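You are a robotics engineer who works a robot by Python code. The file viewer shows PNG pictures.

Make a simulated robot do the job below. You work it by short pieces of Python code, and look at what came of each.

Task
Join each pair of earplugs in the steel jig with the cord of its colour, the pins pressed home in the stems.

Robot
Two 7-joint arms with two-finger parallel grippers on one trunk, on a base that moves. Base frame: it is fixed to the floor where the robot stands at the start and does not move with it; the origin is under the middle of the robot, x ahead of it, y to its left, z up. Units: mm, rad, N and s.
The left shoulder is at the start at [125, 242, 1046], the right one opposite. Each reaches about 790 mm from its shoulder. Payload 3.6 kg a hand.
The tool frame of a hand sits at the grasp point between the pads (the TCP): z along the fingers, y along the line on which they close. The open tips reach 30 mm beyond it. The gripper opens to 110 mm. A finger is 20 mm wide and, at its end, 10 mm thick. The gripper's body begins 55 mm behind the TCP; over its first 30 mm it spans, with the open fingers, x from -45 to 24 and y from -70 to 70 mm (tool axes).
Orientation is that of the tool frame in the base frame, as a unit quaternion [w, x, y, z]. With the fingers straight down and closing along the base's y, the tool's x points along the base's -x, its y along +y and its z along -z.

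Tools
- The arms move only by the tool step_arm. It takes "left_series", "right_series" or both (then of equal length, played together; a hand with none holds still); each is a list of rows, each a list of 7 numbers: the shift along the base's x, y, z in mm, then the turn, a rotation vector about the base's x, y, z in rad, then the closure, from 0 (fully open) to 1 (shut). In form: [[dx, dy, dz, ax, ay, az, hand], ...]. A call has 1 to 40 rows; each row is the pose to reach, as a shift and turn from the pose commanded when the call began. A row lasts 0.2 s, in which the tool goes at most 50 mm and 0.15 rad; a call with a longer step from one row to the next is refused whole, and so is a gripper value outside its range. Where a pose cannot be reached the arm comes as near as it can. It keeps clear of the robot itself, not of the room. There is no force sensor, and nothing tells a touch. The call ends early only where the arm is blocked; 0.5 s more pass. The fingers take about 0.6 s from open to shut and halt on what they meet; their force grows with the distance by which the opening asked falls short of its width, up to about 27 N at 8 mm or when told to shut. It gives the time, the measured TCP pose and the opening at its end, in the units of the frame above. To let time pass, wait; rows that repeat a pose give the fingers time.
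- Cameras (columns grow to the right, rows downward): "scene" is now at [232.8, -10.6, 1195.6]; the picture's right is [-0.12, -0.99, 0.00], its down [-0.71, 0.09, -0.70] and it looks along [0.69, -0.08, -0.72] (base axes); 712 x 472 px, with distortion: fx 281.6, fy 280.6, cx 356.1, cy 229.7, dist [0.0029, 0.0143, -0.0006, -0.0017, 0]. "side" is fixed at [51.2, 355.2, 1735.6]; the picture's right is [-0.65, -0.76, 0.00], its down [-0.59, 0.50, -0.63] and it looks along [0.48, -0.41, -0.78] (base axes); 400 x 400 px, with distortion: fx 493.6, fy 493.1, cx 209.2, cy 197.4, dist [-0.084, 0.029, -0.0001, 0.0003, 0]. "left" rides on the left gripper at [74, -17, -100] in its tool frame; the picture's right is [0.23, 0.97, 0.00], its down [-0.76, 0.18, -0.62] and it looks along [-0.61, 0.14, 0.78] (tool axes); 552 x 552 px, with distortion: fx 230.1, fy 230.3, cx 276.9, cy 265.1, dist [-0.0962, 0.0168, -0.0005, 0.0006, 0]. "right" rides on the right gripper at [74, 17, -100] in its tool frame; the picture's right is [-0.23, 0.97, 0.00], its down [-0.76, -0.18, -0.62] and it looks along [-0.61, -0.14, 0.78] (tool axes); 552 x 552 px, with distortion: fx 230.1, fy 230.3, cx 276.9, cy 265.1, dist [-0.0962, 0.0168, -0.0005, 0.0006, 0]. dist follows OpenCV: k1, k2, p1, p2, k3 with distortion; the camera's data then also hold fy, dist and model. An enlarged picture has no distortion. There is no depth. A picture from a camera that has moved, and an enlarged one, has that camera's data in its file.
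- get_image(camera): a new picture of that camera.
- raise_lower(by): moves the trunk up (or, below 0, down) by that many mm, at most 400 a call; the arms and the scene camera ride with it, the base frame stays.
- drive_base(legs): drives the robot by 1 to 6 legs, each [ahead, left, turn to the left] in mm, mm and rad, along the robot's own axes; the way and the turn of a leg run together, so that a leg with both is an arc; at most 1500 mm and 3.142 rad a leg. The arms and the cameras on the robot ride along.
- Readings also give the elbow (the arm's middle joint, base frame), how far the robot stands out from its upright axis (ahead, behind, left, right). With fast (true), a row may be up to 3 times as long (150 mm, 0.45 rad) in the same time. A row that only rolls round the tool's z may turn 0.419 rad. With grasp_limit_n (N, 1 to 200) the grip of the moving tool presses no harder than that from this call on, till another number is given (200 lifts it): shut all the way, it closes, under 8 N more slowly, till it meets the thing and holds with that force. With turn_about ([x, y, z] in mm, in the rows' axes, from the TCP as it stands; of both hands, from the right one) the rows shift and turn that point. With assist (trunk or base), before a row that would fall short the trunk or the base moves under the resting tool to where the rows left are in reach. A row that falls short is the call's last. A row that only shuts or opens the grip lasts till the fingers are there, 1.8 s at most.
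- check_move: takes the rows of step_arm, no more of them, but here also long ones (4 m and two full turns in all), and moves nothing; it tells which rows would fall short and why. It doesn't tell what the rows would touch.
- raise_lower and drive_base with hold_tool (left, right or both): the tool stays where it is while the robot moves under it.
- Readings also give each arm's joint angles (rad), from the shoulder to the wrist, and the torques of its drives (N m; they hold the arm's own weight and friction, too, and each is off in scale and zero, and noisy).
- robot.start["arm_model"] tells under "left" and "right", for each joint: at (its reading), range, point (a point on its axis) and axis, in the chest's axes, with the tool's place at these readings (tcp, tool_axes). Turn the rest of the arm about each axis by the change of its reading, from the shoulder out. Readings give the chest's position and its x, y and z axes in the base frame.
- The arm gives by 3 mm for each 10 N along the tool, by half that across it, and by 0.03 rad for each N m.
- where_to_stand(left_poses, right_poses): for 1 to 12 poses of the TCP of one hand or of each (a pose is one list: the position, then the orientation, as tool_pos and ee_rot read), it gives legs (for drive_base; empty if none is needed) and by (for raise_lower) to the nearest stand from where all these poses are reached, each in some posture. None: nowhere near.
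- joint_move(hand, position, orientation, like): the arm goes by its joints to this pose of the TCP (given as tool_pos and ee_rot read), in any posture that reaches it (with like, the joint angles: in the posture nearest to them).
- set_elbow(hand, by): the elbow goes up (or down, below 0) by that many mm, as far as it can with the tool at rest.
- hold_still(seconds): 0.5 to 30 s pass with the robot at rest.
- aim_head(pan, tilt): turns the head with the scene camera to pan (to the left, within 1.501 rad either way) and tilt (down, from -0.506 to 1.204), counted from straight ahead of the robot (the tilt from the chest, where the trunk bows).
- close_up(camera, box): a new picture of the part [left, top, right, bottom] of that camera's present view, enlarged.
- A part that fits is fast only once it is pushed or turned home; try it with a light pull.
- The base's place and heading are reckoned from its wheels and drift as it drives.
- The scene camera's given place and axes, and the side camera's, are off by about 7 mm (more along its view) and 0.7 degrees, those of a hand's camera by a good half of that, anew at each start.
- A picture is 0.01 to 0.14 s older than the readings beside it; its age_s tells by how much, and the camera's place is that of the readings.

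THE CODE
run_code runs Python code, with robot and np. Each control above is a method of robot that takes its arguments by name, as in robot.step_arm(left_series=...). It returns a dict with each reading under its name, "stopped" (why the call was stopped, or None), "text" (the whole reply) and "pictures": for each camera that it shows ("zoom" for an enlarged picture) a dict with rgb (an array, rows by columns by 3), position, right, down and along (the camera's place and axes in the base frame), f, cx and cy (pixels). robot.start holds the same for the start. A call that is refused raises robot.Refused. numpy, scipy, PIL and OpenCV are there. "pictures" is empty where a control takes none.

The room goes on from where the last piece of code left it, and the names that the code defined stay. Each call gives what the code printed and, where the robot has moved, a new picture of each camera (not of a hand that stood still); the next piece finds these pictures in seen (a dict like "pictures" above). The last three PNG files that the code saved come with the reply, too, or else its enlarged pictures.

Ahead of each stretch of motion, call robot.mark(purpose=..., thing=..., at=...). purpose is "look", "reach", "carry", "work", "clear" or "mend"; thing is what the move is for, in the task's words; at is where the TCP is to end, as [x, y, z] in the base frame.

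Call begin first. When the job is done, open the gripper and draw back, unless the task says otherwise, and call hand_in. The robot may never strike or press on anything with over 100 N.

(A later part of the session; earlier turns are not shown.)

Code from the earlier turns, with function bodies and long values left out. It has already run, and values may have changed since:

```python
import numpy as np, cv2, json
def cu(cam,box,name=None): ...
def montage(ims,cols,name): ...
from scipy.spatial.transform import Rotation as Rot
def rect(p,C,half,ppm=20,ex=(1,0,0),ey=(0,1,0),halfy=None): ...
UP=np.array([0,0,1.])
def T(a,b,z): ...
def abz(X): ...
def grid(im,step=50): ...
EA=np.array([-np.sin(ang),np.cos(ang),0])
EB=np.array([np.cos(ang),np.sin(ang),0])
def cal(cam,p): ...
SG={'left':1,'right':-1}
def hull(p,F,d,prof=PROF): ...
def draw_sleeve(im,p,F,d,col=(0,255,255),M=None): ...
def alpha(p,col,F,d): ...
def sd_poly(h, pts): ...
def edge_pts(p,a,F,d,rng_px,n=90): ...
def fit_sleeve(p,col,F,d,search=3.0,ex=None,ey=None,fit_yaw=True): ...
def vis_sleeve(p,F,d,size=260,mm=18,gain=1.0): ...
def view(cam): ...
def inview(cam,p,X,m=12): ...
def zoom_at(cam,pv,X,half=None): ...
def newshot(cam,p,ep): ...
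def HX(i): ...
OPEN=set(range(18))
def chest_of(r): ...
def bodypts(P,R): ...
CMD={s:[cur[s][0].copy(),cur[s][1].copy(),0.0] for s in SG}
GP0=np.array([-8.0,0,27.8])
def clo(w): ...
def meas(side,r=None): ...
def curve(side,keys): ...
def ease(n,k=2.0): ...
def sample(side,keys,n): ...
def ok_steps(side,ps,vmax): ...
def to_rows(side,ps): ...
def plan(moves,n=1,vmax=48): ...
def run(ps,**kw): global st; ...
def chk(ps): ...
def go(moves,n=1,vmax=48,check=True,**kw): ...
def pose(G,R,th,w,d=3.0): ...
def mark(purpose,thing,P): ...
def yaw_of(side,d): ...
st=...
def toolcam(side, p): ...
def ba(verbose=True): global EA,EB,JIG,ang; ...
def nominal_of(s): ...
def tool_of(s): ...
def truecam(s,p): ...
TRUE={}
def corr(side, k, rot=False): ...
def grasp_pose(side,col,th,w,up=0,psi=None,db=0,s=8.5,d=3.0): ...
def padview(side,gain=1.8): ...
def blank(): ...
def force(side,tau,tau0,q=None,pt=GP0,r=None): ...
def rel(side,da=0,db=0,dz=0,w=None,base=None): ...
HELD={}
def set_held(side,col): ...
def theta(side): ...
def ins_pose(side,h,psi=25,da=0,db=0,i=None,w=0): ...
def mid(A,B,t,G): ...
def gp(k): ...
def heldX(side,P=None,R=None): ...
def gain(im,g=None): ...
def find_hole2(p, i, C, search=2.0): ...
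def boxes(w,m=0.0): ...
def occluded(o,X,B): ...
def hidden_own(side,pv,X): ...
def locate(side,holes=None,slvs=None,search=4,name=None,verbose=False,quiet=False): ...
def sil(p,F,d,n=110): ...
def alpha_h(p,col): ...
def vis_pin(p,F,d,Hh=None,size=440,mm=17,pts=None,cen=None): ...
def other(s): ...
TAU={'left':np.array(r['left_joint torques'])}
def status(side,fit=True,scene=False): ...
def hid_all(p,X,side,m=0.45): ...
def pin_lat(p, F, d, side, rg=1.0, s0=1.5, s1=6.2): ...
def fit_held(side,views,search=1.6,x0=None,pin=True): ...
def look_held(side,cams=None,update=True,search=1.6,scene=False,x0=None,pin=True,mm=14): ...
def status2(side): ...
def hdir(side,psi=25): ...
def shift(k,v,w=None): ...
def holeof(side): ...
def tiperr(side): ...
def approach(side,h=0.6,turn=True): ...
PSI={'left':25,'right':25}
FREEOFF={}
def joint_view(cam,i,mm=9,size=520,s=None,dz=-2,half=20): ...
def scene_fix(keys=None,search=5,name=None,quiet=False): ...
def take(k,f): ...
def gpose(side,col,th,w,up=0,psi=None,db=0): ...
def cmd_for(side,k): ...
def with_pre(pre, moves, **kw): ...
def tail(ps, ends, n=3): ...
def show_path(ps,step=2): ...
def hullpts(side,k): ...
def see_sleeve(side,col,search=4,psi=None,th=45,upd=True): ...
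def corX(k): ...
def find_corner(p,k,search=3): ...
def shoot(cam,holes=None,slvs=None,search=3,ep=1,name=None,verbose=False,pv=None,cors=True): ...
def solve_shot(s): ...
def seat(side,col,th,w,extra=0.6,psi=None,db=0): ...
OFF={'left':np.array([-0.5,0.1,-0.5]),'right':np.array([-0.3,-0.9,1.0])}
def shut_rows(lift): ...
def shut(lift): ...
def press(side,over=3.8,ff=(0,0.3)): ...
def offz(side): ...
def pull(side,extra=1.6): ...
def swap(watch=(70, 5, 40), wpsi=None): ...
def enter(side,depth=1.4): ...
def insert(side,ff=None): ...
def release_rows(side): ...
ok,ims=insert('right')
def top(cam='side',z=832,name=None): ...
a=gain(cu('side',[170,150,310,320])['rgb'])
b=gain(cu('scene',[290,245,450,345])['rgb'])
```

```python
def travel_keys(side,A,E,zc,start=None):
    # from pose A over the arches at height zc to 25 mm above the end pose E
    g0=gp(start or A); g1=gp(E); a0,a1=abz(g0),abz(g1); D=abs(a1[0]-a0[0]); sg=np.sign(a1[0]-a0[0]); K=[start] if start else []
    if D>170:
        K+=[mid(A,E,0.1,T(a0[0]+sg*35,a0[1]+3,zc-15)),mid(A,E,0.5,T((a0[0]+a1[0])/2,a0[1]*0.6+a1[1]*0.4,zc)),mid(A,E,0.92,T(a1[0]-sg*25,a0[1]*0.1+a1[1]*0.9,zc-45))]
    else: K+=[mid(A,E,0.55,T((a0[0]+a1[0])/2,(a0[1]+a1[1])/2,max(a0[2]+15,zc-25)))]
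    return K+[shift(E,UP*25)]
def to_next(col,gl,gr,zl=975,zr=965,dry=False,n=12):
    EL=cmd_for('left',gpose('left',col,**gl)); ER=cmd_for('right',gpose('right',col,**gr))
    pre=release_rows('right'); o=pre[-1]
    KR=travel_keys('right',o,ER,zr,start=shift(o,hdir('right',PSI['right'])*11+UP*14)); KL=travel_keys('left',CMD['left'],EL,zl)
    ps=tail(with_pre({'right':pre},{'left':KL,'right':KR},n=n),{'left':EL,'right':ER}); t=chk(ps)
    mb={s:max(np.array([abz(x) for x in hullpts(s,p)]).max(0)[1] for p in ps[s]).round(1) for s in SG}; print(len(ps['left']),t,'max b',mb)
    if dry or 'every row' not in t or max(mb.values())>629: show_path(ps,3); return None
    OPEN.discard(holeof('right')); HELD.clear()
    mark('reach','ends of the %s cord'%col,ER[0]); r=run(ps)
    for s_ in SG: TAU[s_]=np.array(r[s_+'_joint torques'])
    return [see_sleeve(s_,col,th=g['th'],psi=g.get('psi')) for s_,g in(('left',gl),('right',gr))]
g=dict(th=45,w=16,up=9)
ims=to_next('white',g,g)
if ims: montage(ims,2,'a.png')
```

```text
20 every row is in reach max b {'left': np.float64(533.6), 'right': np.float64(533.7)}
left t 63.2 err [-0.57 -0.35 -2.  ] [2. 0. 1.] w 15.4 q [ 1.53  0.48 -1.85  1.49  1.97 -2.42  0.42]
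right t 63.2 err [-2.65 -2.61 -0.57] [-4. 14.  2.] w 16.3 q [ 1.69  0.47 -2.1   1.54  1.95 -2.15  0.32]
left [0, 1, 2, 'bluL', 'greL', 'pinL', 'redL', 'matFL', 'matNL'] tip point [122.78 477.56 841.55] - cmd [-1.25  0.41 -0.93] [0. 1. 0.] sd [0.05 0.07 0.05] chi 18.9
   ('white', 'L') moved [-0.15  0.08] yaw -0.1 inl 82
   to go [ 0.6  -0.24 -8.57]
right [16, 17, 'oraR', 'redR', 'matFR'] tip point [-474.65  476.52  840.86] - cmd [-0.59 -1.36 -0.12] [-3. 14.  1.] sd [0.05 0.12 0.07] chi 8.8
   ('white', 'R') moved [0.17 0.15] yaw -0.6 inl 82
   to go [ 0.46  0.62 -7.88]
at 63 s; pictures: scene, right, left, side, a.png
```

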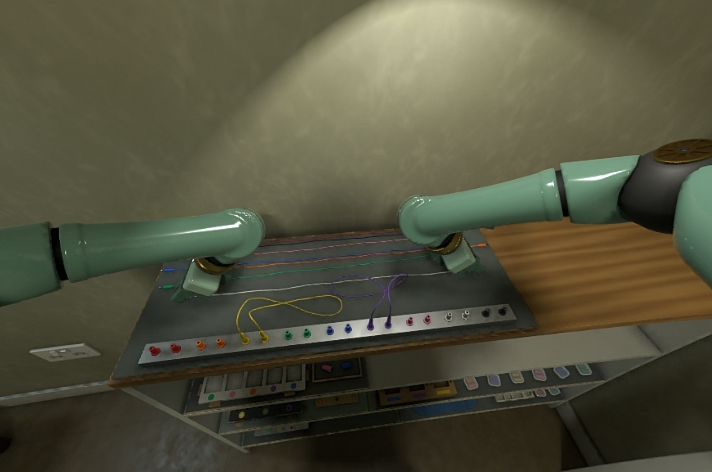

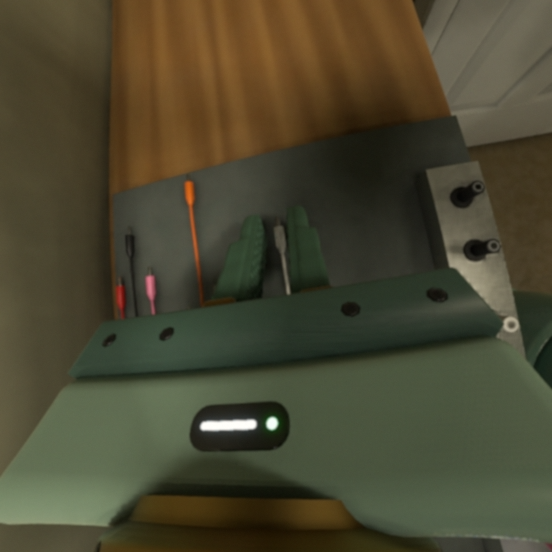

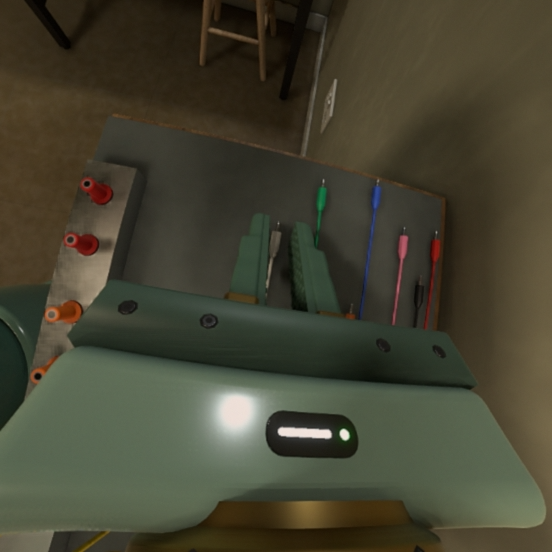

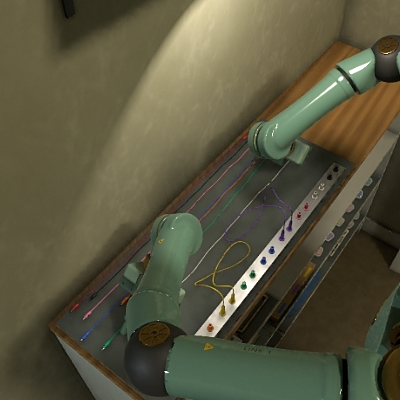

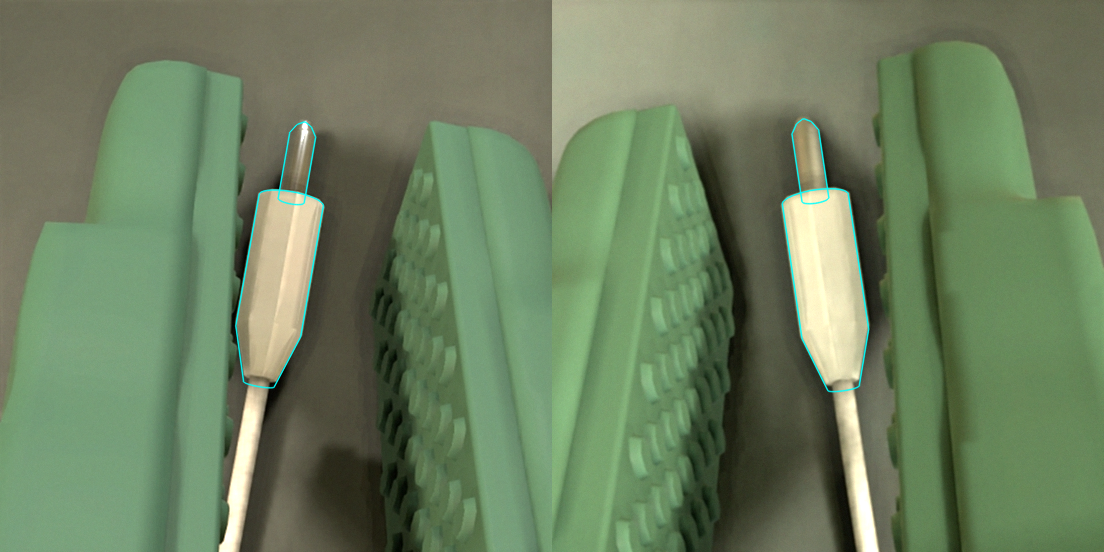

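```python
def grasp(col,gl,gr,extra=0.7):
    G={'left':gl,'right':gr}
    r=run({s_:seat(s_,col,G[s_]['th'],G[s_]['w'],extra,psi=G[s_].get('psi')) for s_ in SG})
    for s_ in SG: print(s_,'force',force(s_,r[s_+'_joint torques'],TAU[s_])[0])
    ims=[see_sleeve(s_,col,th=G[s_]['th'],psi=G[s_].get('psi')) for s_ in SG]
    for s_ in SG:
        P,R=TRUE[s_]; e=abz(gp(gpose(s_,col,G[s_]['th'],10,psi=G[s_].get('psi')))-P-R@GP0)
        if abs(e[0])>1.5 or abs(e[1])>2 or e[2]<-0.5: print('HALT',s_,e); return False,ims
    for s_ in SG: set_held(s_,col)
    r=run({s_:[rel(s_,w=0)] for s_ in SG}); return all(4.0<r[s_+'_width']<6.5 for s_ in SG),ims
def carry_keys(side,E,zc,bc,hover=18):
    A=CMD[side]; g0=gp(A); a0,a1=abz(g0),abz(gp(E)); D=abs(a1[0]-a0[0]); sg=np.sign(a1[0]-a0[0]); inw=-SG[side]
    K=[mid(A,E,0,g0+UP*15)]
    if D>200: K+=[mid(A,E,0.2,T(a0[0]+inw*25,a0[1]*0.5+bc*0.5,zc-45)),mid(A,E,0.55,T(a0[0]*0.55+a1[0]*0.45,bc,zc)),mid(A,E,0.85,T(a1[0]-sg*55,bc*0.7+a1[1]*0.3,zc))]
    else: K+=[mid(A,E,0.25,T(a0[0]*0.8+a1[0]*0.2+inw*12,a0[1]*0.5+bc*0.5-8,zc-45)),mid(A,E,0.7,T(a0[0]*0.3+a1[0]*0.7,bc*0.55+a1[1]*0.45,zc))]
    if hover: K+=[mid(A,E,1,T(a1[0],a1[1]+4,max(zc-25,a1[2]+40))),shift(E,UP*hover)]
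    else: K+=[E]
    return K
def carry(zl,zr,bl,br,wait=dict(h=42,da=-65,db=22),dry=False,n=18):
    EL=cmd_for('left',ins_pose('left',4,psi=PSI['left'])); ER=cmd_for('right',ins_pose('right',psi=PSI['right'],**wait))
    ps=tail(plan({'left':carry_keys('left',EL,zl,bl),'right':carry_keys('right',ER,zr,br,0)},n=n,vmax=44),{'left':EL,'right':ER}); t=chk(ps)
    mb={s:max(np.array([abz(x) for x in hullpts(s,p)]).max(0)[1] for p in ps[s]).round(1) for s in SG}
    span=max(np.linalg.norm(gp(a)-gp(b)) for a,b in zip(ps['left'],ps['right']))-np.linalg.norm(gp(CMD['left'])-gp(CMD['right']))
    print(len(ps['left']),t,'max b',mb,'span grows by',round(span,1))
    if dry or 'every row' not in t or max(mb.values())>629 or span>1.5: show_path(ps,3); return None
    mark('carry','%s cord'%HELD['left']['col'],EL[0]); r=run(ps); TAU['left']=np.array(r['left_joint torques'])
    locate('left',slvs=[]);locate('right',slvs=[]); return look_held('left')+look_held('right',update=False)[1:]
ok,ims=grasp('white',g,g)
if ok: ims=carry(975,940,485,475)
if ims: montage(ims,4,'a.png')
```

```text
left t 64.4 err [-0.32 -0.22 -0.34] [-5.  3.  4.] w 14.9 q [ 1.51  0.48 -1.85  1.48  1.93 -2.4   0.41]
right t 64.4 err [-2.35 -1.77  2.07] [-9. 16.  1.] w 16.3 q [ 1.68  0.46 -2.1   1.51  1.94 -2.14  0.32]
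left force [-0.34  2.73 -0.36]
right force [ 0.51  0.46 -0.48]
left [0, 1, 2, 'bluL', 'greL', 'pinL', 'redL', 'matFL', 'matNL'] tip point [123.93 477.92 832.96] - cmd [-0.7   1.01 -0.25] [-4.  3.  1.] sd [0.04 0.06 0.05] chi 12.4
   ('white', 'L') moved [-0.02 -0.  ] yaw -0.3 inl 82
   to go [-0.56 -0.61  0.02]
right [16, 17, 'oraR', 'pinR', 'redR', 'matFR'] tip point [-474.52  477.91  833.97] - cmd [-0.92 -0.58  1.57] [-11.  15.   0.] sd [0.04 0.11 0.07] chi 19.1
   ('white', 'R') moved [ 0.01 -0.02] yaw -0.0 inl 82
   to go [ 0.34 -0.79 -0.99]
HALT right [ 0.34 -0.79 -0.99]
at 64 s; pictures: scene, right, left, side
```

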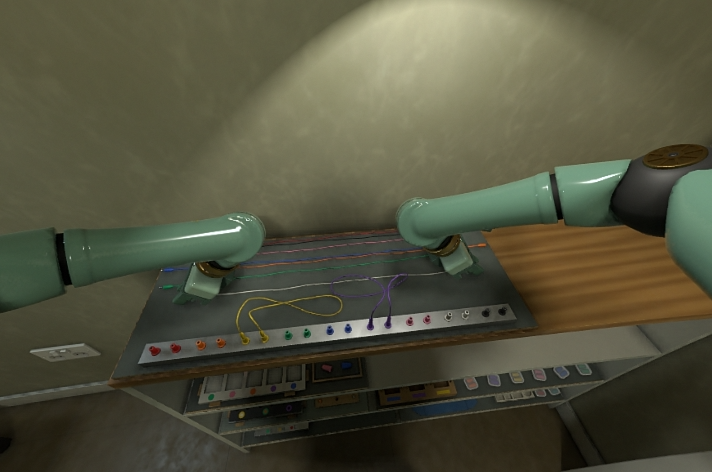

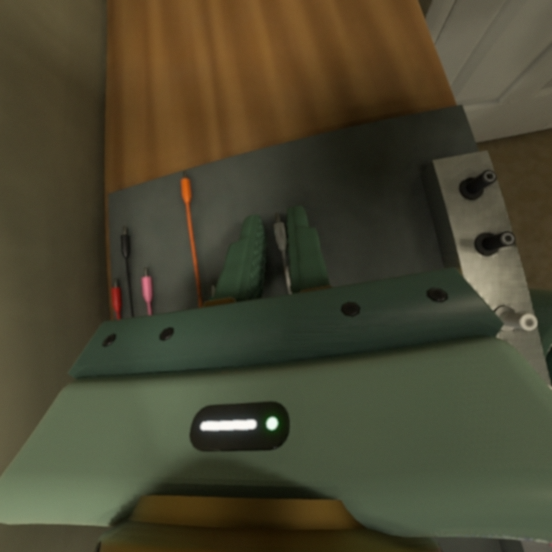

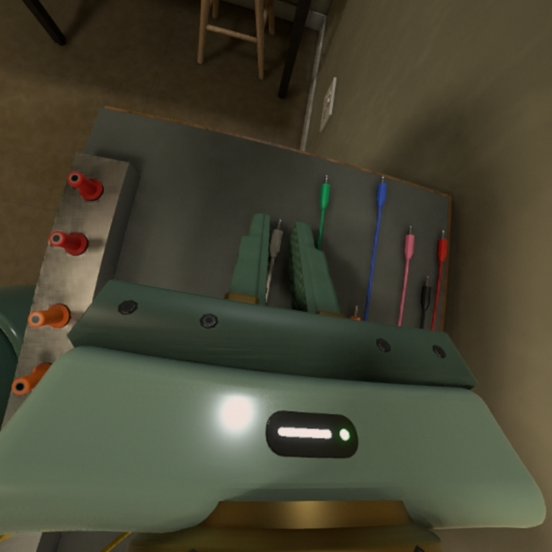

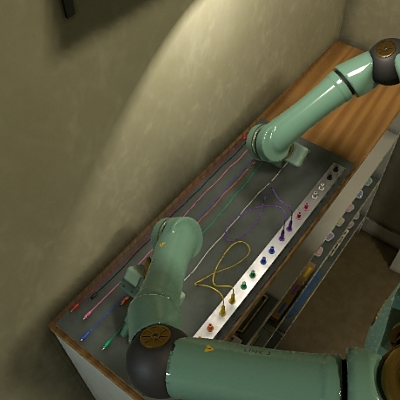

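```python
def togo(s_,col,G): P,R=TRUE[s_]; return abz(gp(gpose(s_,col,G[s_]['th'],10,psi=G[s_].get('psi')))-P-R@GP0)
def finish_grasp(col,G,ims=None):
    low={s_:togo(s_,col,G)[2] for s_ in SG if togo(s_,col,G)[2]<-0.35}
    if low:
        r=run({s_:[rel(s_,0,0,(z-0.7)*t) for t in(0.6,1)] for s_,z in low.items()})
        for s_ in low: print(s_,'force',force(s_,r[s_+'_joint torques'],TAU[s_])[0])
        ims=[see_sleeve(s_,col,th=G[s_]['th'],psi=G[s_].get('psi')) for s_ in low]
    for s_ in SG:
        e=togo(s_,col,G)
        if abs(e[0])>1.5 or abs(e[1])>2 or e[2]<-0.5: print('HALT',s_,e); return False,ims
    for s_ in SG: set_held(s_,col)
    r=run({s_:[rel(s_,w=0)] for s_ in SG}); return all(4.0<r[s_+'_width']<6.5 for s_ in SG),ims
EXTRA={'left':0.9,'right':1.7}
def grasp(col,gl,gr):
    G={'left':gl,'right':gr}
    r=run({s_:seat(s_,col,G[s_]['th'],G[s_]['w'],EXTRA[s_],psi=G[s_].get('psi')) for s_ in SG})
    for s_ in SG: print(s_,'force',force(s_,r[s_+'_joint torques'],TAU[s_])[0])
    return finish_grasp(col,G,[see_sleeve(s_,col,th=G[s_]['th'],psi=G[s_].get('psi')) for s_ in SG])
ok,ims=finish_grasp('white',{'left':g,'right':g})
if ok: ims=carry(975,940,485,475)
if ims: montage(ims,4,'a.png')
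```

```text
right t 64.9 err [-1.37 -2.48  2.56] [-9. 16.  1.] w 16.3 q [ 1.67  0.46 -2.1   1.51  1.94 -2.13  0.32]
right force [ 0.65 -0.73  4.16]
right [16, 17, 'oraR', 'pinR', 'redR', 'matFR'] tip point [-474.5   477.58  832.89] - cmd [-0.9  -0.92  2.18] [-11.  14.  -0.] sd [0.04 0.11 0.07] chi 23.4
   ('white', 'R') moved [ 0.   -0.02] yaw 0.1 inl 82
   to go [ 0.33 -0.47  0.09]
left held F [-1.87  0.   33.8 ] theta 45.1
right held F [-1.64  0.   33.91] theta 45.0
left t 65.5 err [-1.01 -1.3  -0.54] [-3.  2.  3.] w 5.2 q [ 1.51  0.48 -1.85  1.48  1.93 -2.4   0.41]
right t 65.5 err [-1.08 -2.42  2.46] [-2. 11.  2.] w 5.0 q [ 1.67  0.45 -2.1   1.5   1.95 -2.14  0.31]
25 every row is in reach max b {'left': np.float64(541.1), 'right': np.float64(534.9)} span grows by 0.0
left t 71.4 err [ 0.15 -1.89  0.38] [-2.  0.  3.] w 5.2 q [ 1.09  0.05 -1.46  1.8   0.92 -1.27  0.93]
right t 71.4 err [-1.25 -2.03  2.47] [-1.  9. -8.] w 5.0 q [ 1.45  1.59 -1.65  2.07  2.29 -0.81 -0.81]
left [12, 13, 16, 17] tip point [-372.18  364.99  883.11] - cmd [ 1.11 -0.16 -0.93] [-4. -0.  4.] sd [0.14 0.18 0.12] chi 6.1
right [15, 16, 17] tip point [-471.45  386.37  923.19] - cmd [-1.21 -1.81  2.41] [-2.  9. -9.] sd [0.29 0.19 0.26] chi 5.2
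left in hand: along -0.04 out 0.24 y 0.03 pitch -0.004 yaw 0.007 pts [6, 48] pin [(np.float64(0.09), 1, 0.19), (np.float64(0.01), 2, 0.26)]
   tip - hole [ 1.83 -0.18  3.61] lean (a,b) [-1.  9.] theta 45.3
right in hand: along 0.17 out -1.13 y -0.05 pitch 0.038 yaw -0.001 pts [5, 45] pin [(np.float64(-0.03), 1, 0.1), (np.float64(-0.01), 2, 0.15)]
   tip - hole [-65.5   21.34  43.25] lean (a,b) [-35. -17.] theta 45.0
at 71 s; pictures: scene, right, left, side, a.png
```

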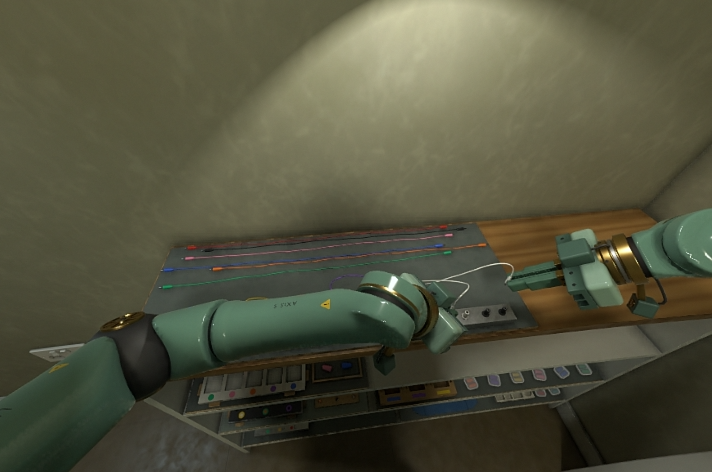

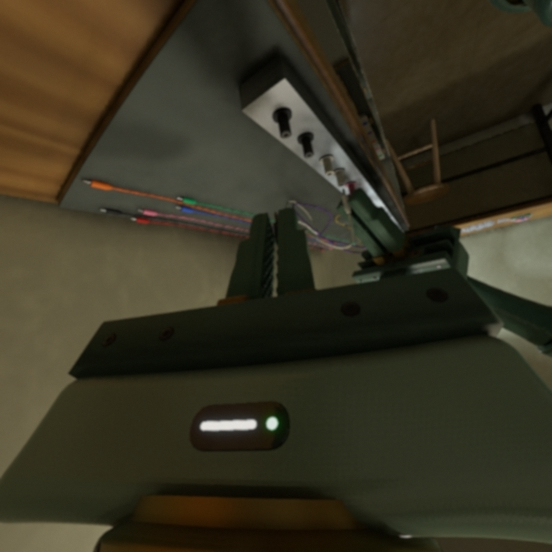

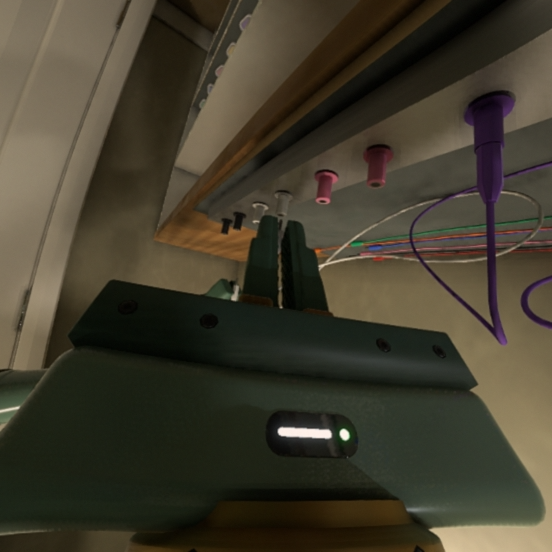

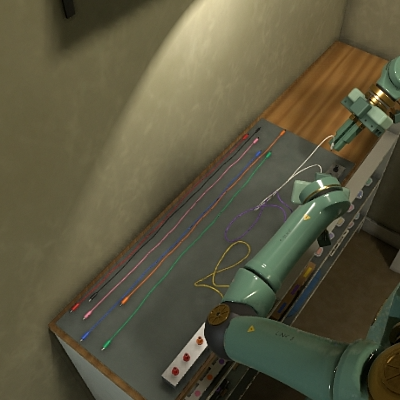

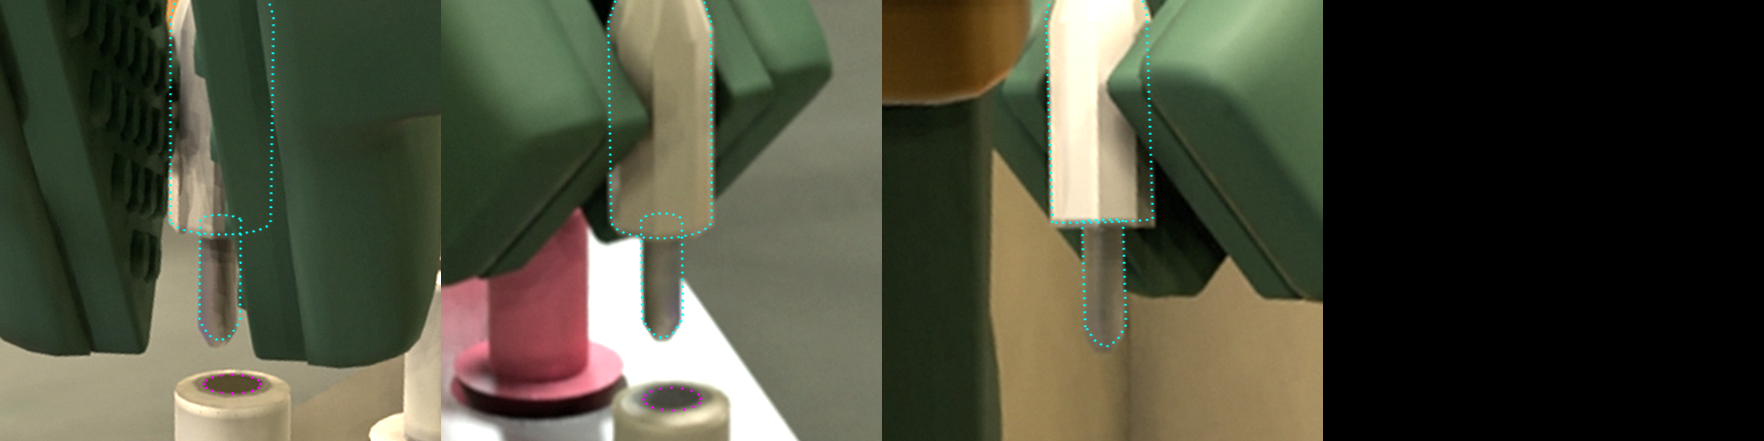

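```python
ok,ims=insert('left'); print(ok)
if ok: ims=ims[1:]+(swap() or [])
montage([cv2.resize(i,(330,330)) for i in ims],5,'a.png')
```

```text
left t 72.5 err [-1.07 -0.73 -0.42] [-1.  2.  2.] w 5.2 q [ 1.09  0.04 -1.46  1.78  0.92 -1.27  0.93]
left [12, 13, 16, 17] tip point [-375.58  365.39  880.56] - cmd [-0.46 -0.08 -0.67] [-5.  0.  6.] sd [0.14 0.17 0.11] chi 1.6
right [15, 16, 17] tip point [-471.35  386.32  923.11] - cmd [-1.11 -1.86  2.33] [-1.  9. -8.] sd [0.29 0.19 0.26] chi 4.5
left in hand: along -0.08 out -0.03 y 0.02 pitch 0.001 yaw -0.001 pts [6, 52] pin [(np.float64(0.08), 1, 0.2), (np.float64(0.01), 2, 0.33)]
   tip - hole [-1.58  0.1   1.13] lean (a,b) [ 0. -1.] theta 45.3
left t 73.4 err [-0.94 -1.38  0.51] [-5. -2.  4.] w 5.2 q [ 1.09  0.05 -1.46  1.78  0.91 -1.26  0.92]
   force [1.84 0.76 3.85]
left [12, 13, 16, 17] tip point [-373.92  365.55  878.18] - cmd [-0.37  0.17  0.39] [-3. -2.  7.] sd [0.15 0.18 0.11] chi 6.9
right [15, 16, 17] tip point [-471.3   386.34  923.13] - cmd [-1.06 -1.84  2.35] [-1.  9. -8.] sd [0.29 0.19 0.26] chi 4.7
left in hand: along 0.24 out 0.29 y -0.03 pitch -0.004 yaw -0.000 pts [6, 49] pin [(np.float64(0.07), 1, 0.21), (np.float64(0.01), 2, 0.33)]
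   tip - hole [ 0.24  0.11 -1.48] lean (a,b) [-5. -0.] theta 45.5
left t 75.0 err [-0.95 -0.9   4.54] [-10. -14.   3.] w 5.2 q [ 1.07  0.05 -1.47  1.77  0.88 -1.22  0.9 ]
   force [-1.98  0.85 10.31]
left [12, 13, 16] tip point [-374.06  365.53  870.62] - cmd [-0.27 -0.03  4.05] [-10. -14.   4.] sd [0.16 0.18 0.1 ] chi 2.3
   tip - hole [-0.09  0.2  -9.04]
   deflection 3.96
left t 75.7 err [-1.32 -1.09 -2.03] [-0. -1.  3.] w 5.2 q [ 1.08  0.05 -1.47  1.77  0.9  -1.25  0.91]
left [12, 13, 16, 17] tip point [-374.1   365.54  870.82] - cmd [-0.32 -0.02 -2.72] [-1.  1.  6.] sd [0.16 0.18 0.1 ] chi 0.9
   tip - hole [ 0.11  0.06 -8.84]
   pull force [-0.25 -0.39 -3.01] rose by 0.21
True
left t 78.4 err [-0.39  0.51 -1.52] [-0.  2.  3.] w 13.9 q [ 1.15  0.27 -1.41  2.02  1.04 -1.31  0.93]
right t 78.4 err [-0.85 -2.63  1.23] [-4.  5. -8.] w 5.0 q [ 1.33  1.48 -1.7   2.21  1.86 -0.55 -0.56]
right [16, 17] tip point [-405.44  364.87  882.64] - cmd [-0.42 -1.62  0.8 ] [-5.  8. -6.] sd [0.17 0.21 0.15] chi 0.6
left [9, 12, 13] tip point [-302.77  370.97  909.09] - cmd [ 1.02  0.41 -1.65] [-1.  2.  5.] sd [0.05 0.12 0.08] chi 1.8
right in hand: along 0.14 out -0.56 y -0.04 pitch 0.002 yaw -0.001 pts [6, 71] pin [(np.float64(-0.01), 1, 0.08), (np.float64(-0.01), 2, 0.05)]
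   tip - hole [ 0.53 -0.09  2.73] lean (a,b) [-4.  3.] theta 44.9
at 79 s; pictures: scene, right, left, side, a.png
```

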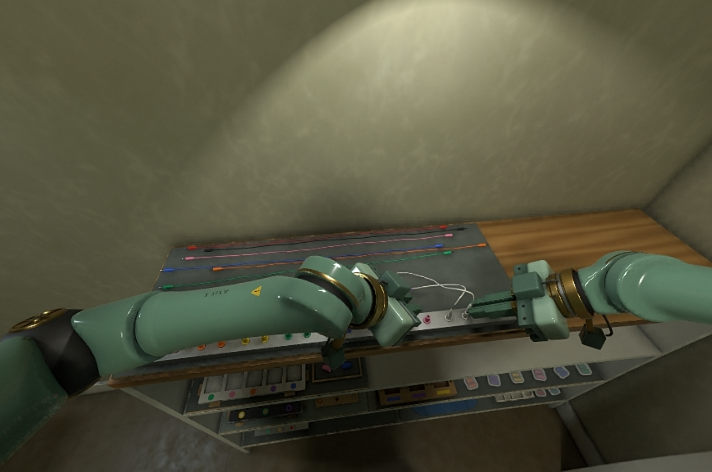

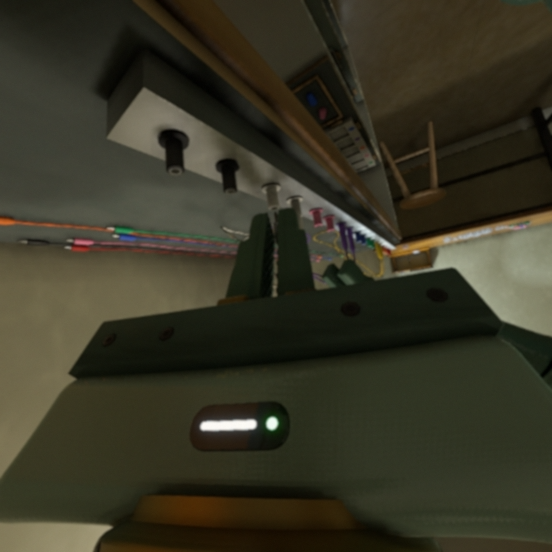

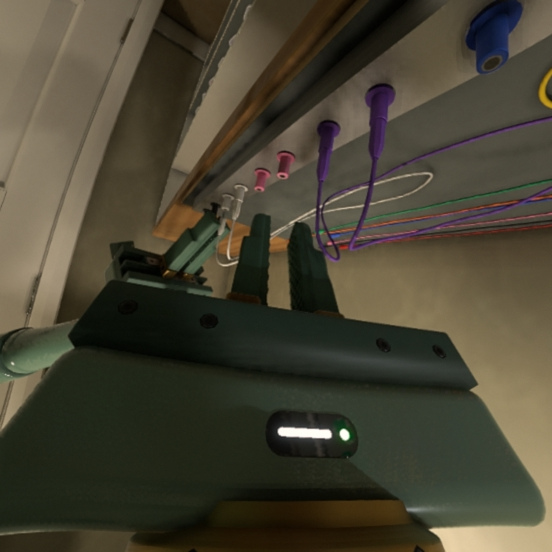

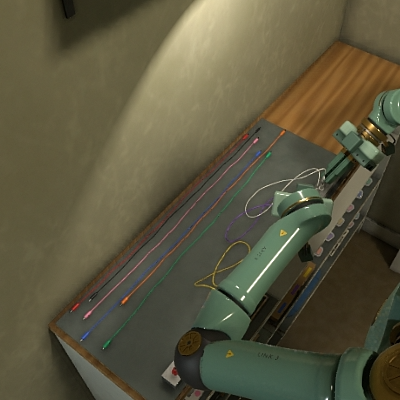

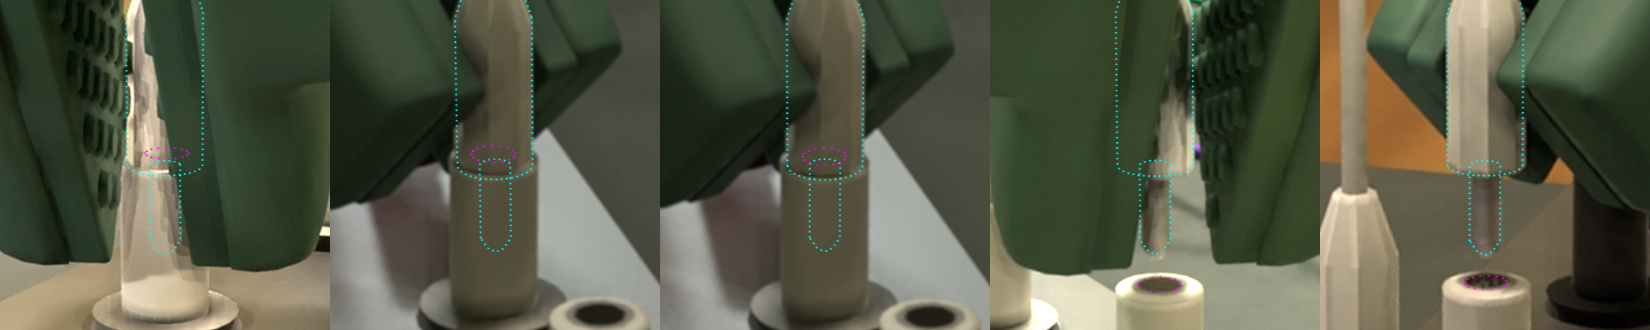

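```python
OFFS={'left':np.array([-0.3,0.1]),'right':np.array([-0.8,-1.0])}
def relax(side):
    # after a long move the arm creeps to its usual offset: count that in before correcting
    d=-0.8*(offz(side)[:2]-OFFS[side]); P,R=TRUE[side]; TRUE[side]=(P+T(d[0],d[1],0),R); return np.hypot(*d)
def insert(side,ff=None,fresh=True):
    ims=[]; dr=relax(side) if fresh else 0; e=tiperr(side)
    mark('work','%s pin of the %s cord into its stem'%(side,HELD[side]['col']),ins_pose(side,-8.7,psi=PSI[side])[0])
    if (np.hypot(e[0],e[1])>1.8 or dr>1.5) and e[2]>1.8:
        approach(side,0.8,turn=False); ims=status(side); TAU[side]=np.array(st[side+'_joint torques']); e=tiperr(side)
    if np.hypot(e[0],e[1])>2.2: print('HALT far off'); return False,ims
    F=enter(side); ims=status(side); e=tiperr(side)
    if np.hypot(e[0],e[1])>0.8 or e[2]>-0.6 or F[2]>6.5: print('HALT at entry'); return False,ims
    return press_home(side,ims[1:],ff)
def press_home(side,ims=[],ff=None):
    FREEOFF[side]=offz(side)[2]-0.3
    press(side,ff=ff or ((0,0.2) if side=='left' else (0,0.6))); ims=ims+status2(side); e=tiperr(side); dfl=offz(side)[2]-FREEOFF[side]; print('   deflection',round(dfl,2))
    if e[2]>-8.45 or dfl<3.0: print('HALT at press'); return False,ims
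    ok,im2=pull(side,3.0); return ok,ims+im2[1:]
ok,ims=insert('right'); print(ok)
a=cv2.resize(gain(cu('side',[190,120,340,270])['rgb']),(440,440))
montage([cv2.resize(i,(330,330)) for i in ims]+[a],5,'a.png')
```

```text
right t 79.6 err [-0.61 -2.32  0.96] [-7.  8. -6.] w 5.0 q [ 1.32  1.48 -1.71  2.2   1.86 -0.53 -0.58]
   force [-1.05 -0.29  3.1 ]
right [16, 17] tip point [-405.99  364.68  878.94] - cmd [-0.75 -1.39  2.12] [-10.   9.  -8.] sd [0.17 0.22 0.15] chi 3.5
left [9, 12, 13] tip point [-302.74  370.89  909.09] - cmd [ 1.05  0.33 -1.64] [-1.  2.  5.] sd [0.05 0.12 0.08] chi 2.2
right in hand: along 0.33 out -0.12 y -0.01 pitch 0.011 yaw 0.001 pts [6, 68] pin [(np.float64(-0.02), 1, 0.09), (np.float64(-0.02), 2, 0.06)]
   tip - hole [-0.07 -0.22 -1.3 ] lean (a,b) [-13.   3.] theta 44.2
right t 81.3 err [-0.32 -2.44  4.76] [-8. 21. -6.] w 5.0 q [ 1.3   1.47 -1.71  2.18  1.88 -0.51 -0.63]
   force [-0.17 -0.08 11.25]
right [17] tip point [-405.59  365.11  871.28] - cmd [-0.42 -1.78  5.86] [-8. 21. -9.] sd [0.31 0.46 0.26] chi 2.5
   tip - hole [ 0.54  0.2  -8.96]
   deflection 4.04
right t 81.9 err [-0.17 -2.21 -1.78] [ 2.  9. -6.] w 5.0 q [ 1.31  1.46 -1.71  2.19  1.86 -0.53 -0.59]
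right [16, 17] tip point [-405.53  365.12  871.25] - cmd [-0.35 -1.77 -1.21] [ 1.  9. -7.] sd [0.18 0.22 0.14] chi 1.0
   tip - hole [ 0.4   0.05 -9.  ]
   pull force [ 0.87  0.59 -3.2 ] rose by -0.04
True
at 82 s; pictures: scene, right, side
```

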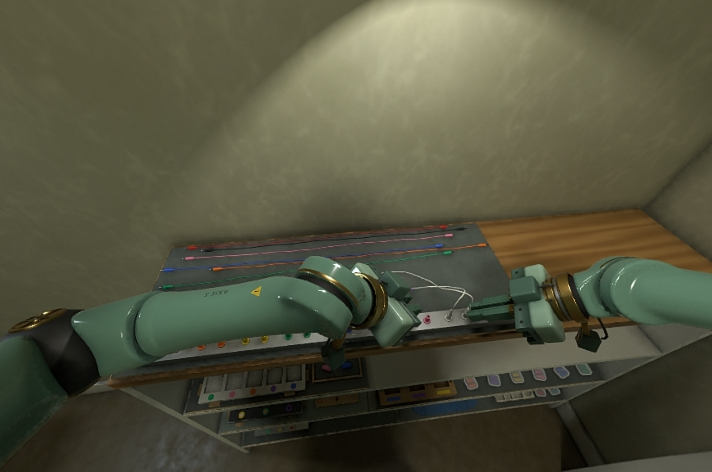

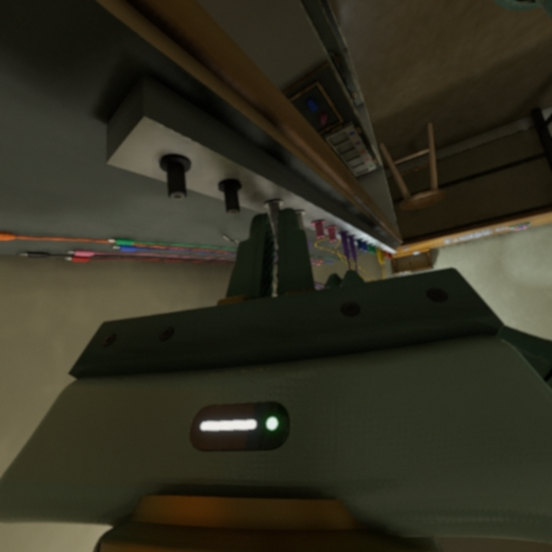

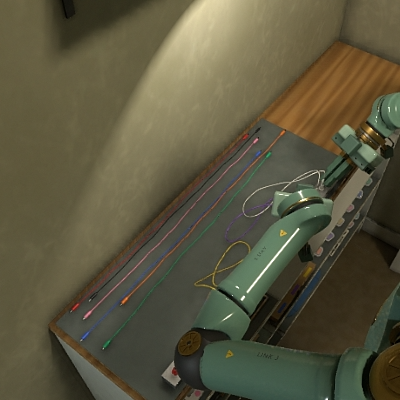

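View /workdir/runs/start0/a.png

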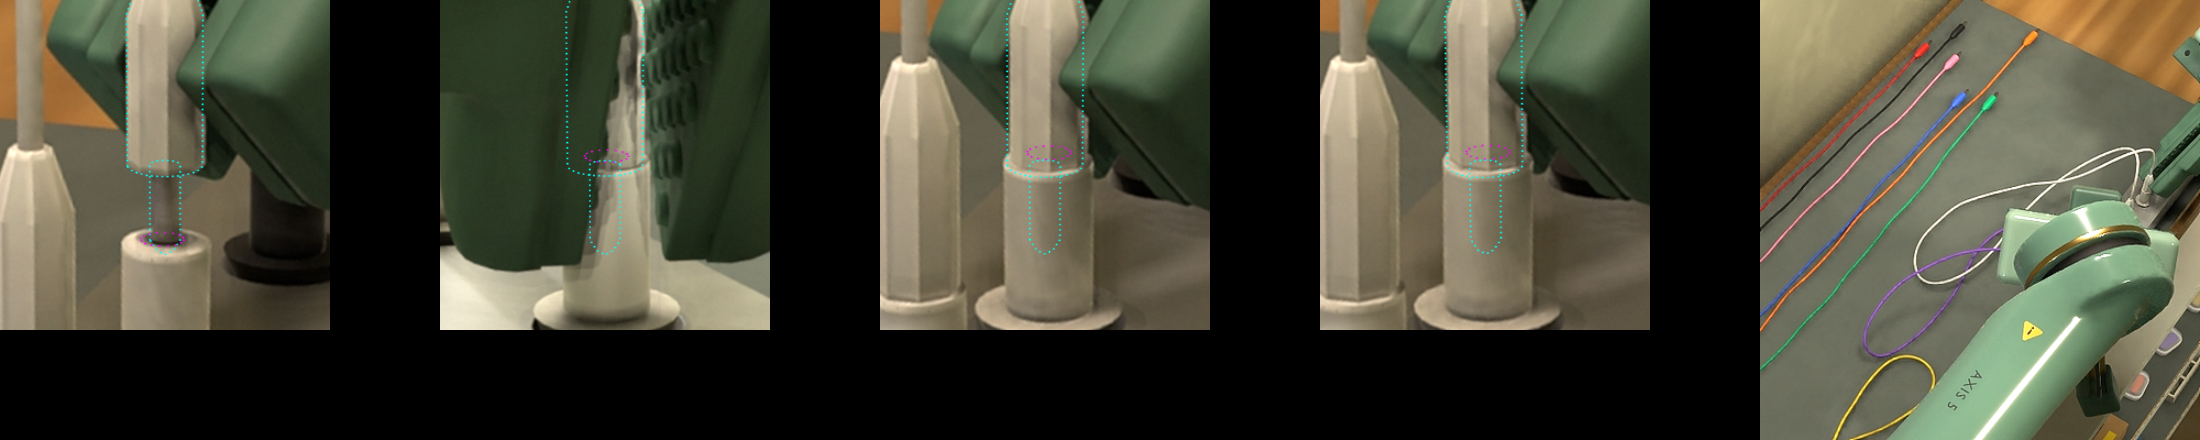

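```python
def travel_keys(side,A,E,zc,start=None):
    g0=gp(start or A); g1=gp(E); a0,a1=abz(g0),abz(g1); D=abs(a1[0]-a0[0]); sg=np.sign(a1[0]-a0[0]); K=[start] if start else []
    if a0[2]<zc-35: K+=[mid(A,E,0.03,g0+hdir(side,PSI[side])*16+UP*(zc-25-a0[2]))]
    if D>170: K+=[mid(A,E,0.5,T((a0[0]+a1[0])/2,a0[1]*0.6+a1[1]*0.4,zc)),mid(A,E,0.92,T(a1[0]-sg*25,a0[1]*0.1+a1[1]*0.9,zc-45))]
    else: K+=[mid(A,E,0.6,T(a0[0]*0.4+a1[0]*0.6,a0[1]*0.4+a1[1]*0.6,zc-10))]
    return K+[shift(E,UP*25)]
def release_rows(side):
    z=offz(side)[2]-FREEOFF[side]+min(0,-8.6-tiperr(side)[2]); n0=rel(side,0,0,z); return [n0,shift(n0,[0,0,0],12)]
gl=dict(th=45,w=16,up=9); gr=dict(th=45,w=13,up=9)
ims=to_next('green',gl,gr,zl=985,zr=965)
if ims: montage(ims,2,'a.png')
```

```text
21 every row is in reach max b {'left': np.float64(566.3), 'right': np.float64(583.6)}
left t 86.8 err [-0.49 -0.78 -0.8 ] [-0. -4.  3.] w 16.6 q [ 1.5   0.53 -1.77  1.36  1.84 -2.35  0.23]
right t 86.8 err [-1.16 -2.86  1.53] [-6. 16. -2.] w 12.1 q [ 1.6   0.32 -1.96  1.25  1.92 -2.21  0.19]
left [0, 'bluL', 'pinL', 'redL', 'matFL', 'matNL'] tip point [163.9  506.08 841.07] - cmd [-0.59  0.05 -1.41] [-1. -5.  2.] sd [0.06 0.13 0.06] chi 15.9
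   ('green', 'L') moved [-0.2   0.15] yaw 0.0 inl 80
   to go [-0.1   0.2  -8.09]
right ['oraR', 'pinR', 'redR', 'matFR'] tip point [-433.42  526.72  841.77] - cmd [-0.21 -2.12  0.79] [-6. 17. -2.] sd [0.16 0.17 0.27] chi 14.0
   ('green', 'R') moved [-0.04  0.11] yaw -0.4 inl 69
   to go [-0.13  1.33 -8.79]
at 87 s; pictures: scene, right, left, side, a.png
```

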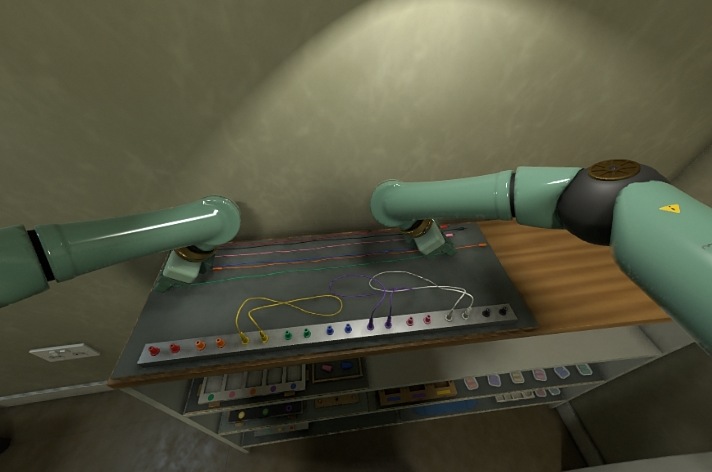

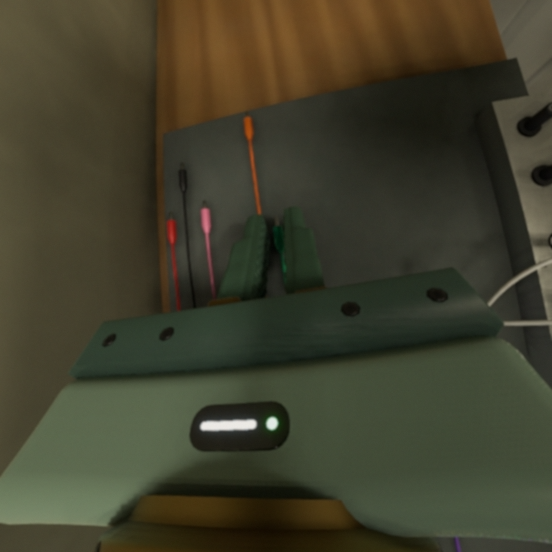

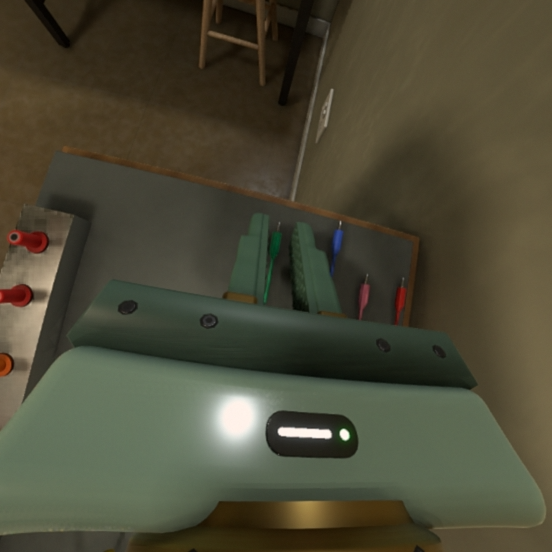

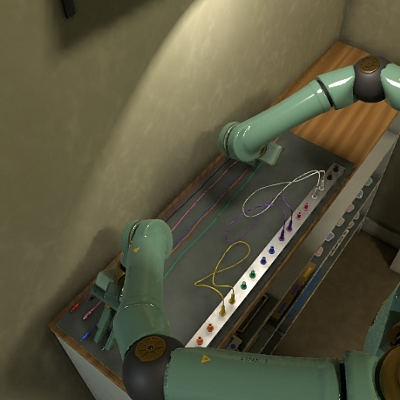

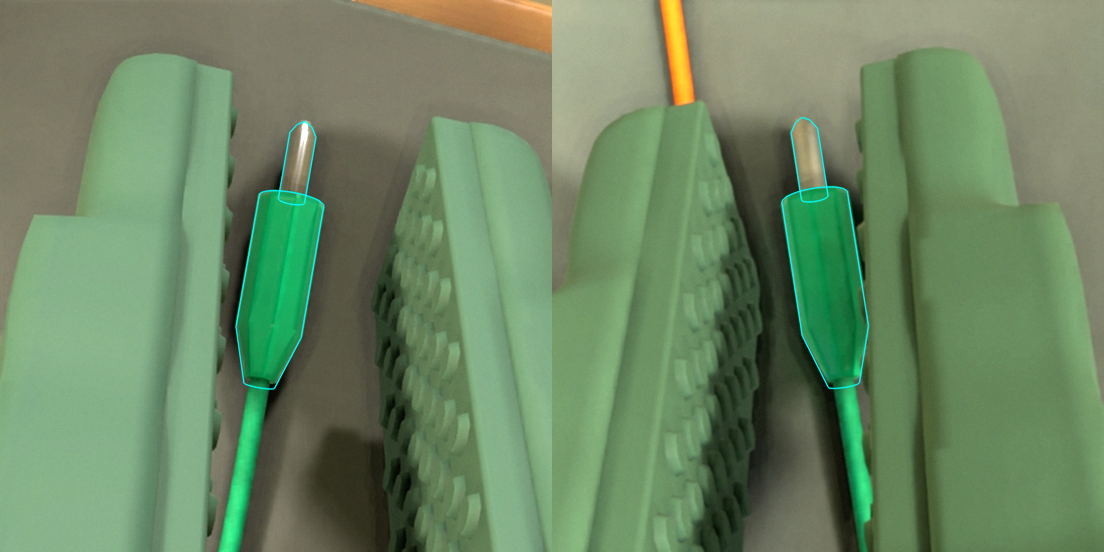

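```python
def seat2(side,col,G):
    sc=G.get('scoop',0); k=corr(side,gpose(side,col,G['th'],G['w'],psi=G.get('psi')),rot=True); z0=(gp(CMD[side])-gp(k))[2]; ex=EXTRA[side]
    yv=k[1][:,1]*np.sign(k[1][:,1]@EB)
    if not sc: return [shift(k,UP*(-ex+(z0+ex)*t)) for t in(0.75,0.5,0.3,0.15,0.04,0)]
    h=2.6-ex*0.5
    return [shift(k,UP*z+yv*sc*t) for z,t in((0.5*(z0+h),0),(h,0.1),(h,0.6),(h,1),(h*0.3,1),(-ex,1))]
def finish_grasp(col,G,ims=None):
    low={s_:togo(s_,col,G)[2] for s_ in SG if togo(s_,col,G)[2]<-0.35}
    if low:
        r=run({s_:[rel(s_,0,0,(z-0.7)*t) for t in(0.6,1)] for s_,z in low.items()})
        for s_ in low: print(s_,'force',force(s_,r[s_+'_joint torques'],TAU[s_])[0])
        ims=[see_sleeve(s_,col,th=G[s_]['th'],psi=G[s_].get('psi')) for s_ in low]
    for s_ in SG:
        e=togo(s_,col,G); yv=abz(CMD[s_][1][:,1]); ea=e[:2]-yv[:2]*(e[:2]@yv[:2])
        if np.linalg.norm(ea)>1.5 or abs(e[:2]@yv[:2])>(5.5 if G[s_].get('scoop') else 2) or e[2]<-0.5: print('HALT',s_,e); return False,ims
    for s_ in SG: set_held(s_,col)
    r=run({s_:[rel(s_,w=0)] for s_ in SG}); return all(4.0<r[s_+'_width']<6.5 for s_ in SG),ims
def grasp(col,gl,gr,finish=True):
    G={'left':gl,'right':gr}
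    r=run({s_:seat2(s_,col,G[s_]) for s_ in SG})
    for s_ in SG: print(s_,'force',force(s_,r[s_+'_joint torques'],TAU[s_])[0])
    ims=[see_sleeve(s_,col,th=G[s_]['th'],psi=G[s_].get('psi'),search=7 if G[s_].get('scoop') else 3) for s_ in SG]
    return finish_grasp(col,G,ims) if finish else (None,ims)
gr['scoop']=-6.5
ok,ims=grasp('green',gl,gr,finish=False); montage(ims,2,'a.png')
```

```text
left t 88.3 err [-1.16 -0.51 -1.14] [-2. -1.  2.] w 16.6 q [ 1.48  0.51 -1.77  1.33  1.82 -2.34  0.22]
right t 88.3 err [-0.   -1.53  3.09] [-9.  8. -4.] w 12.4 q [ 1.58  0.3  -1.97  1.23  1.92 -2.21  0.21]
left force [-0.2   0.18  0.61]
right force [-0.12  0.51  5.43]
left ['bluL', 'pinL', 'redL', 'matFL', 'matNL'] tip point [164.   506.03 833.35] - cmd [-0.4  -0.19 -0.14] [-2. -1.  2.] sd [0.07 0.16 0.11] chi 19.9
   ('green', 'L') moved [-0.03 -0.23] yaw -0.0 inl 81
   to go [-0.23  0.02 -0.37]
right ['oraR', 'pinR', 'redR', 'matFR'] tip point [-432.77  522.25  833.71] - cmd [ 0.79 -1.43  3.16] [-7. 10. -3.] sd [0.17 0.19 0.28] chi 23.1
   ('green', 'R') moved [ 0.02 -3.03] yaw -1.7 inl 82
   to go [-0.76  2.81 -0.72]
at 88 s; pictures: scene, right, left, side, a.png
```

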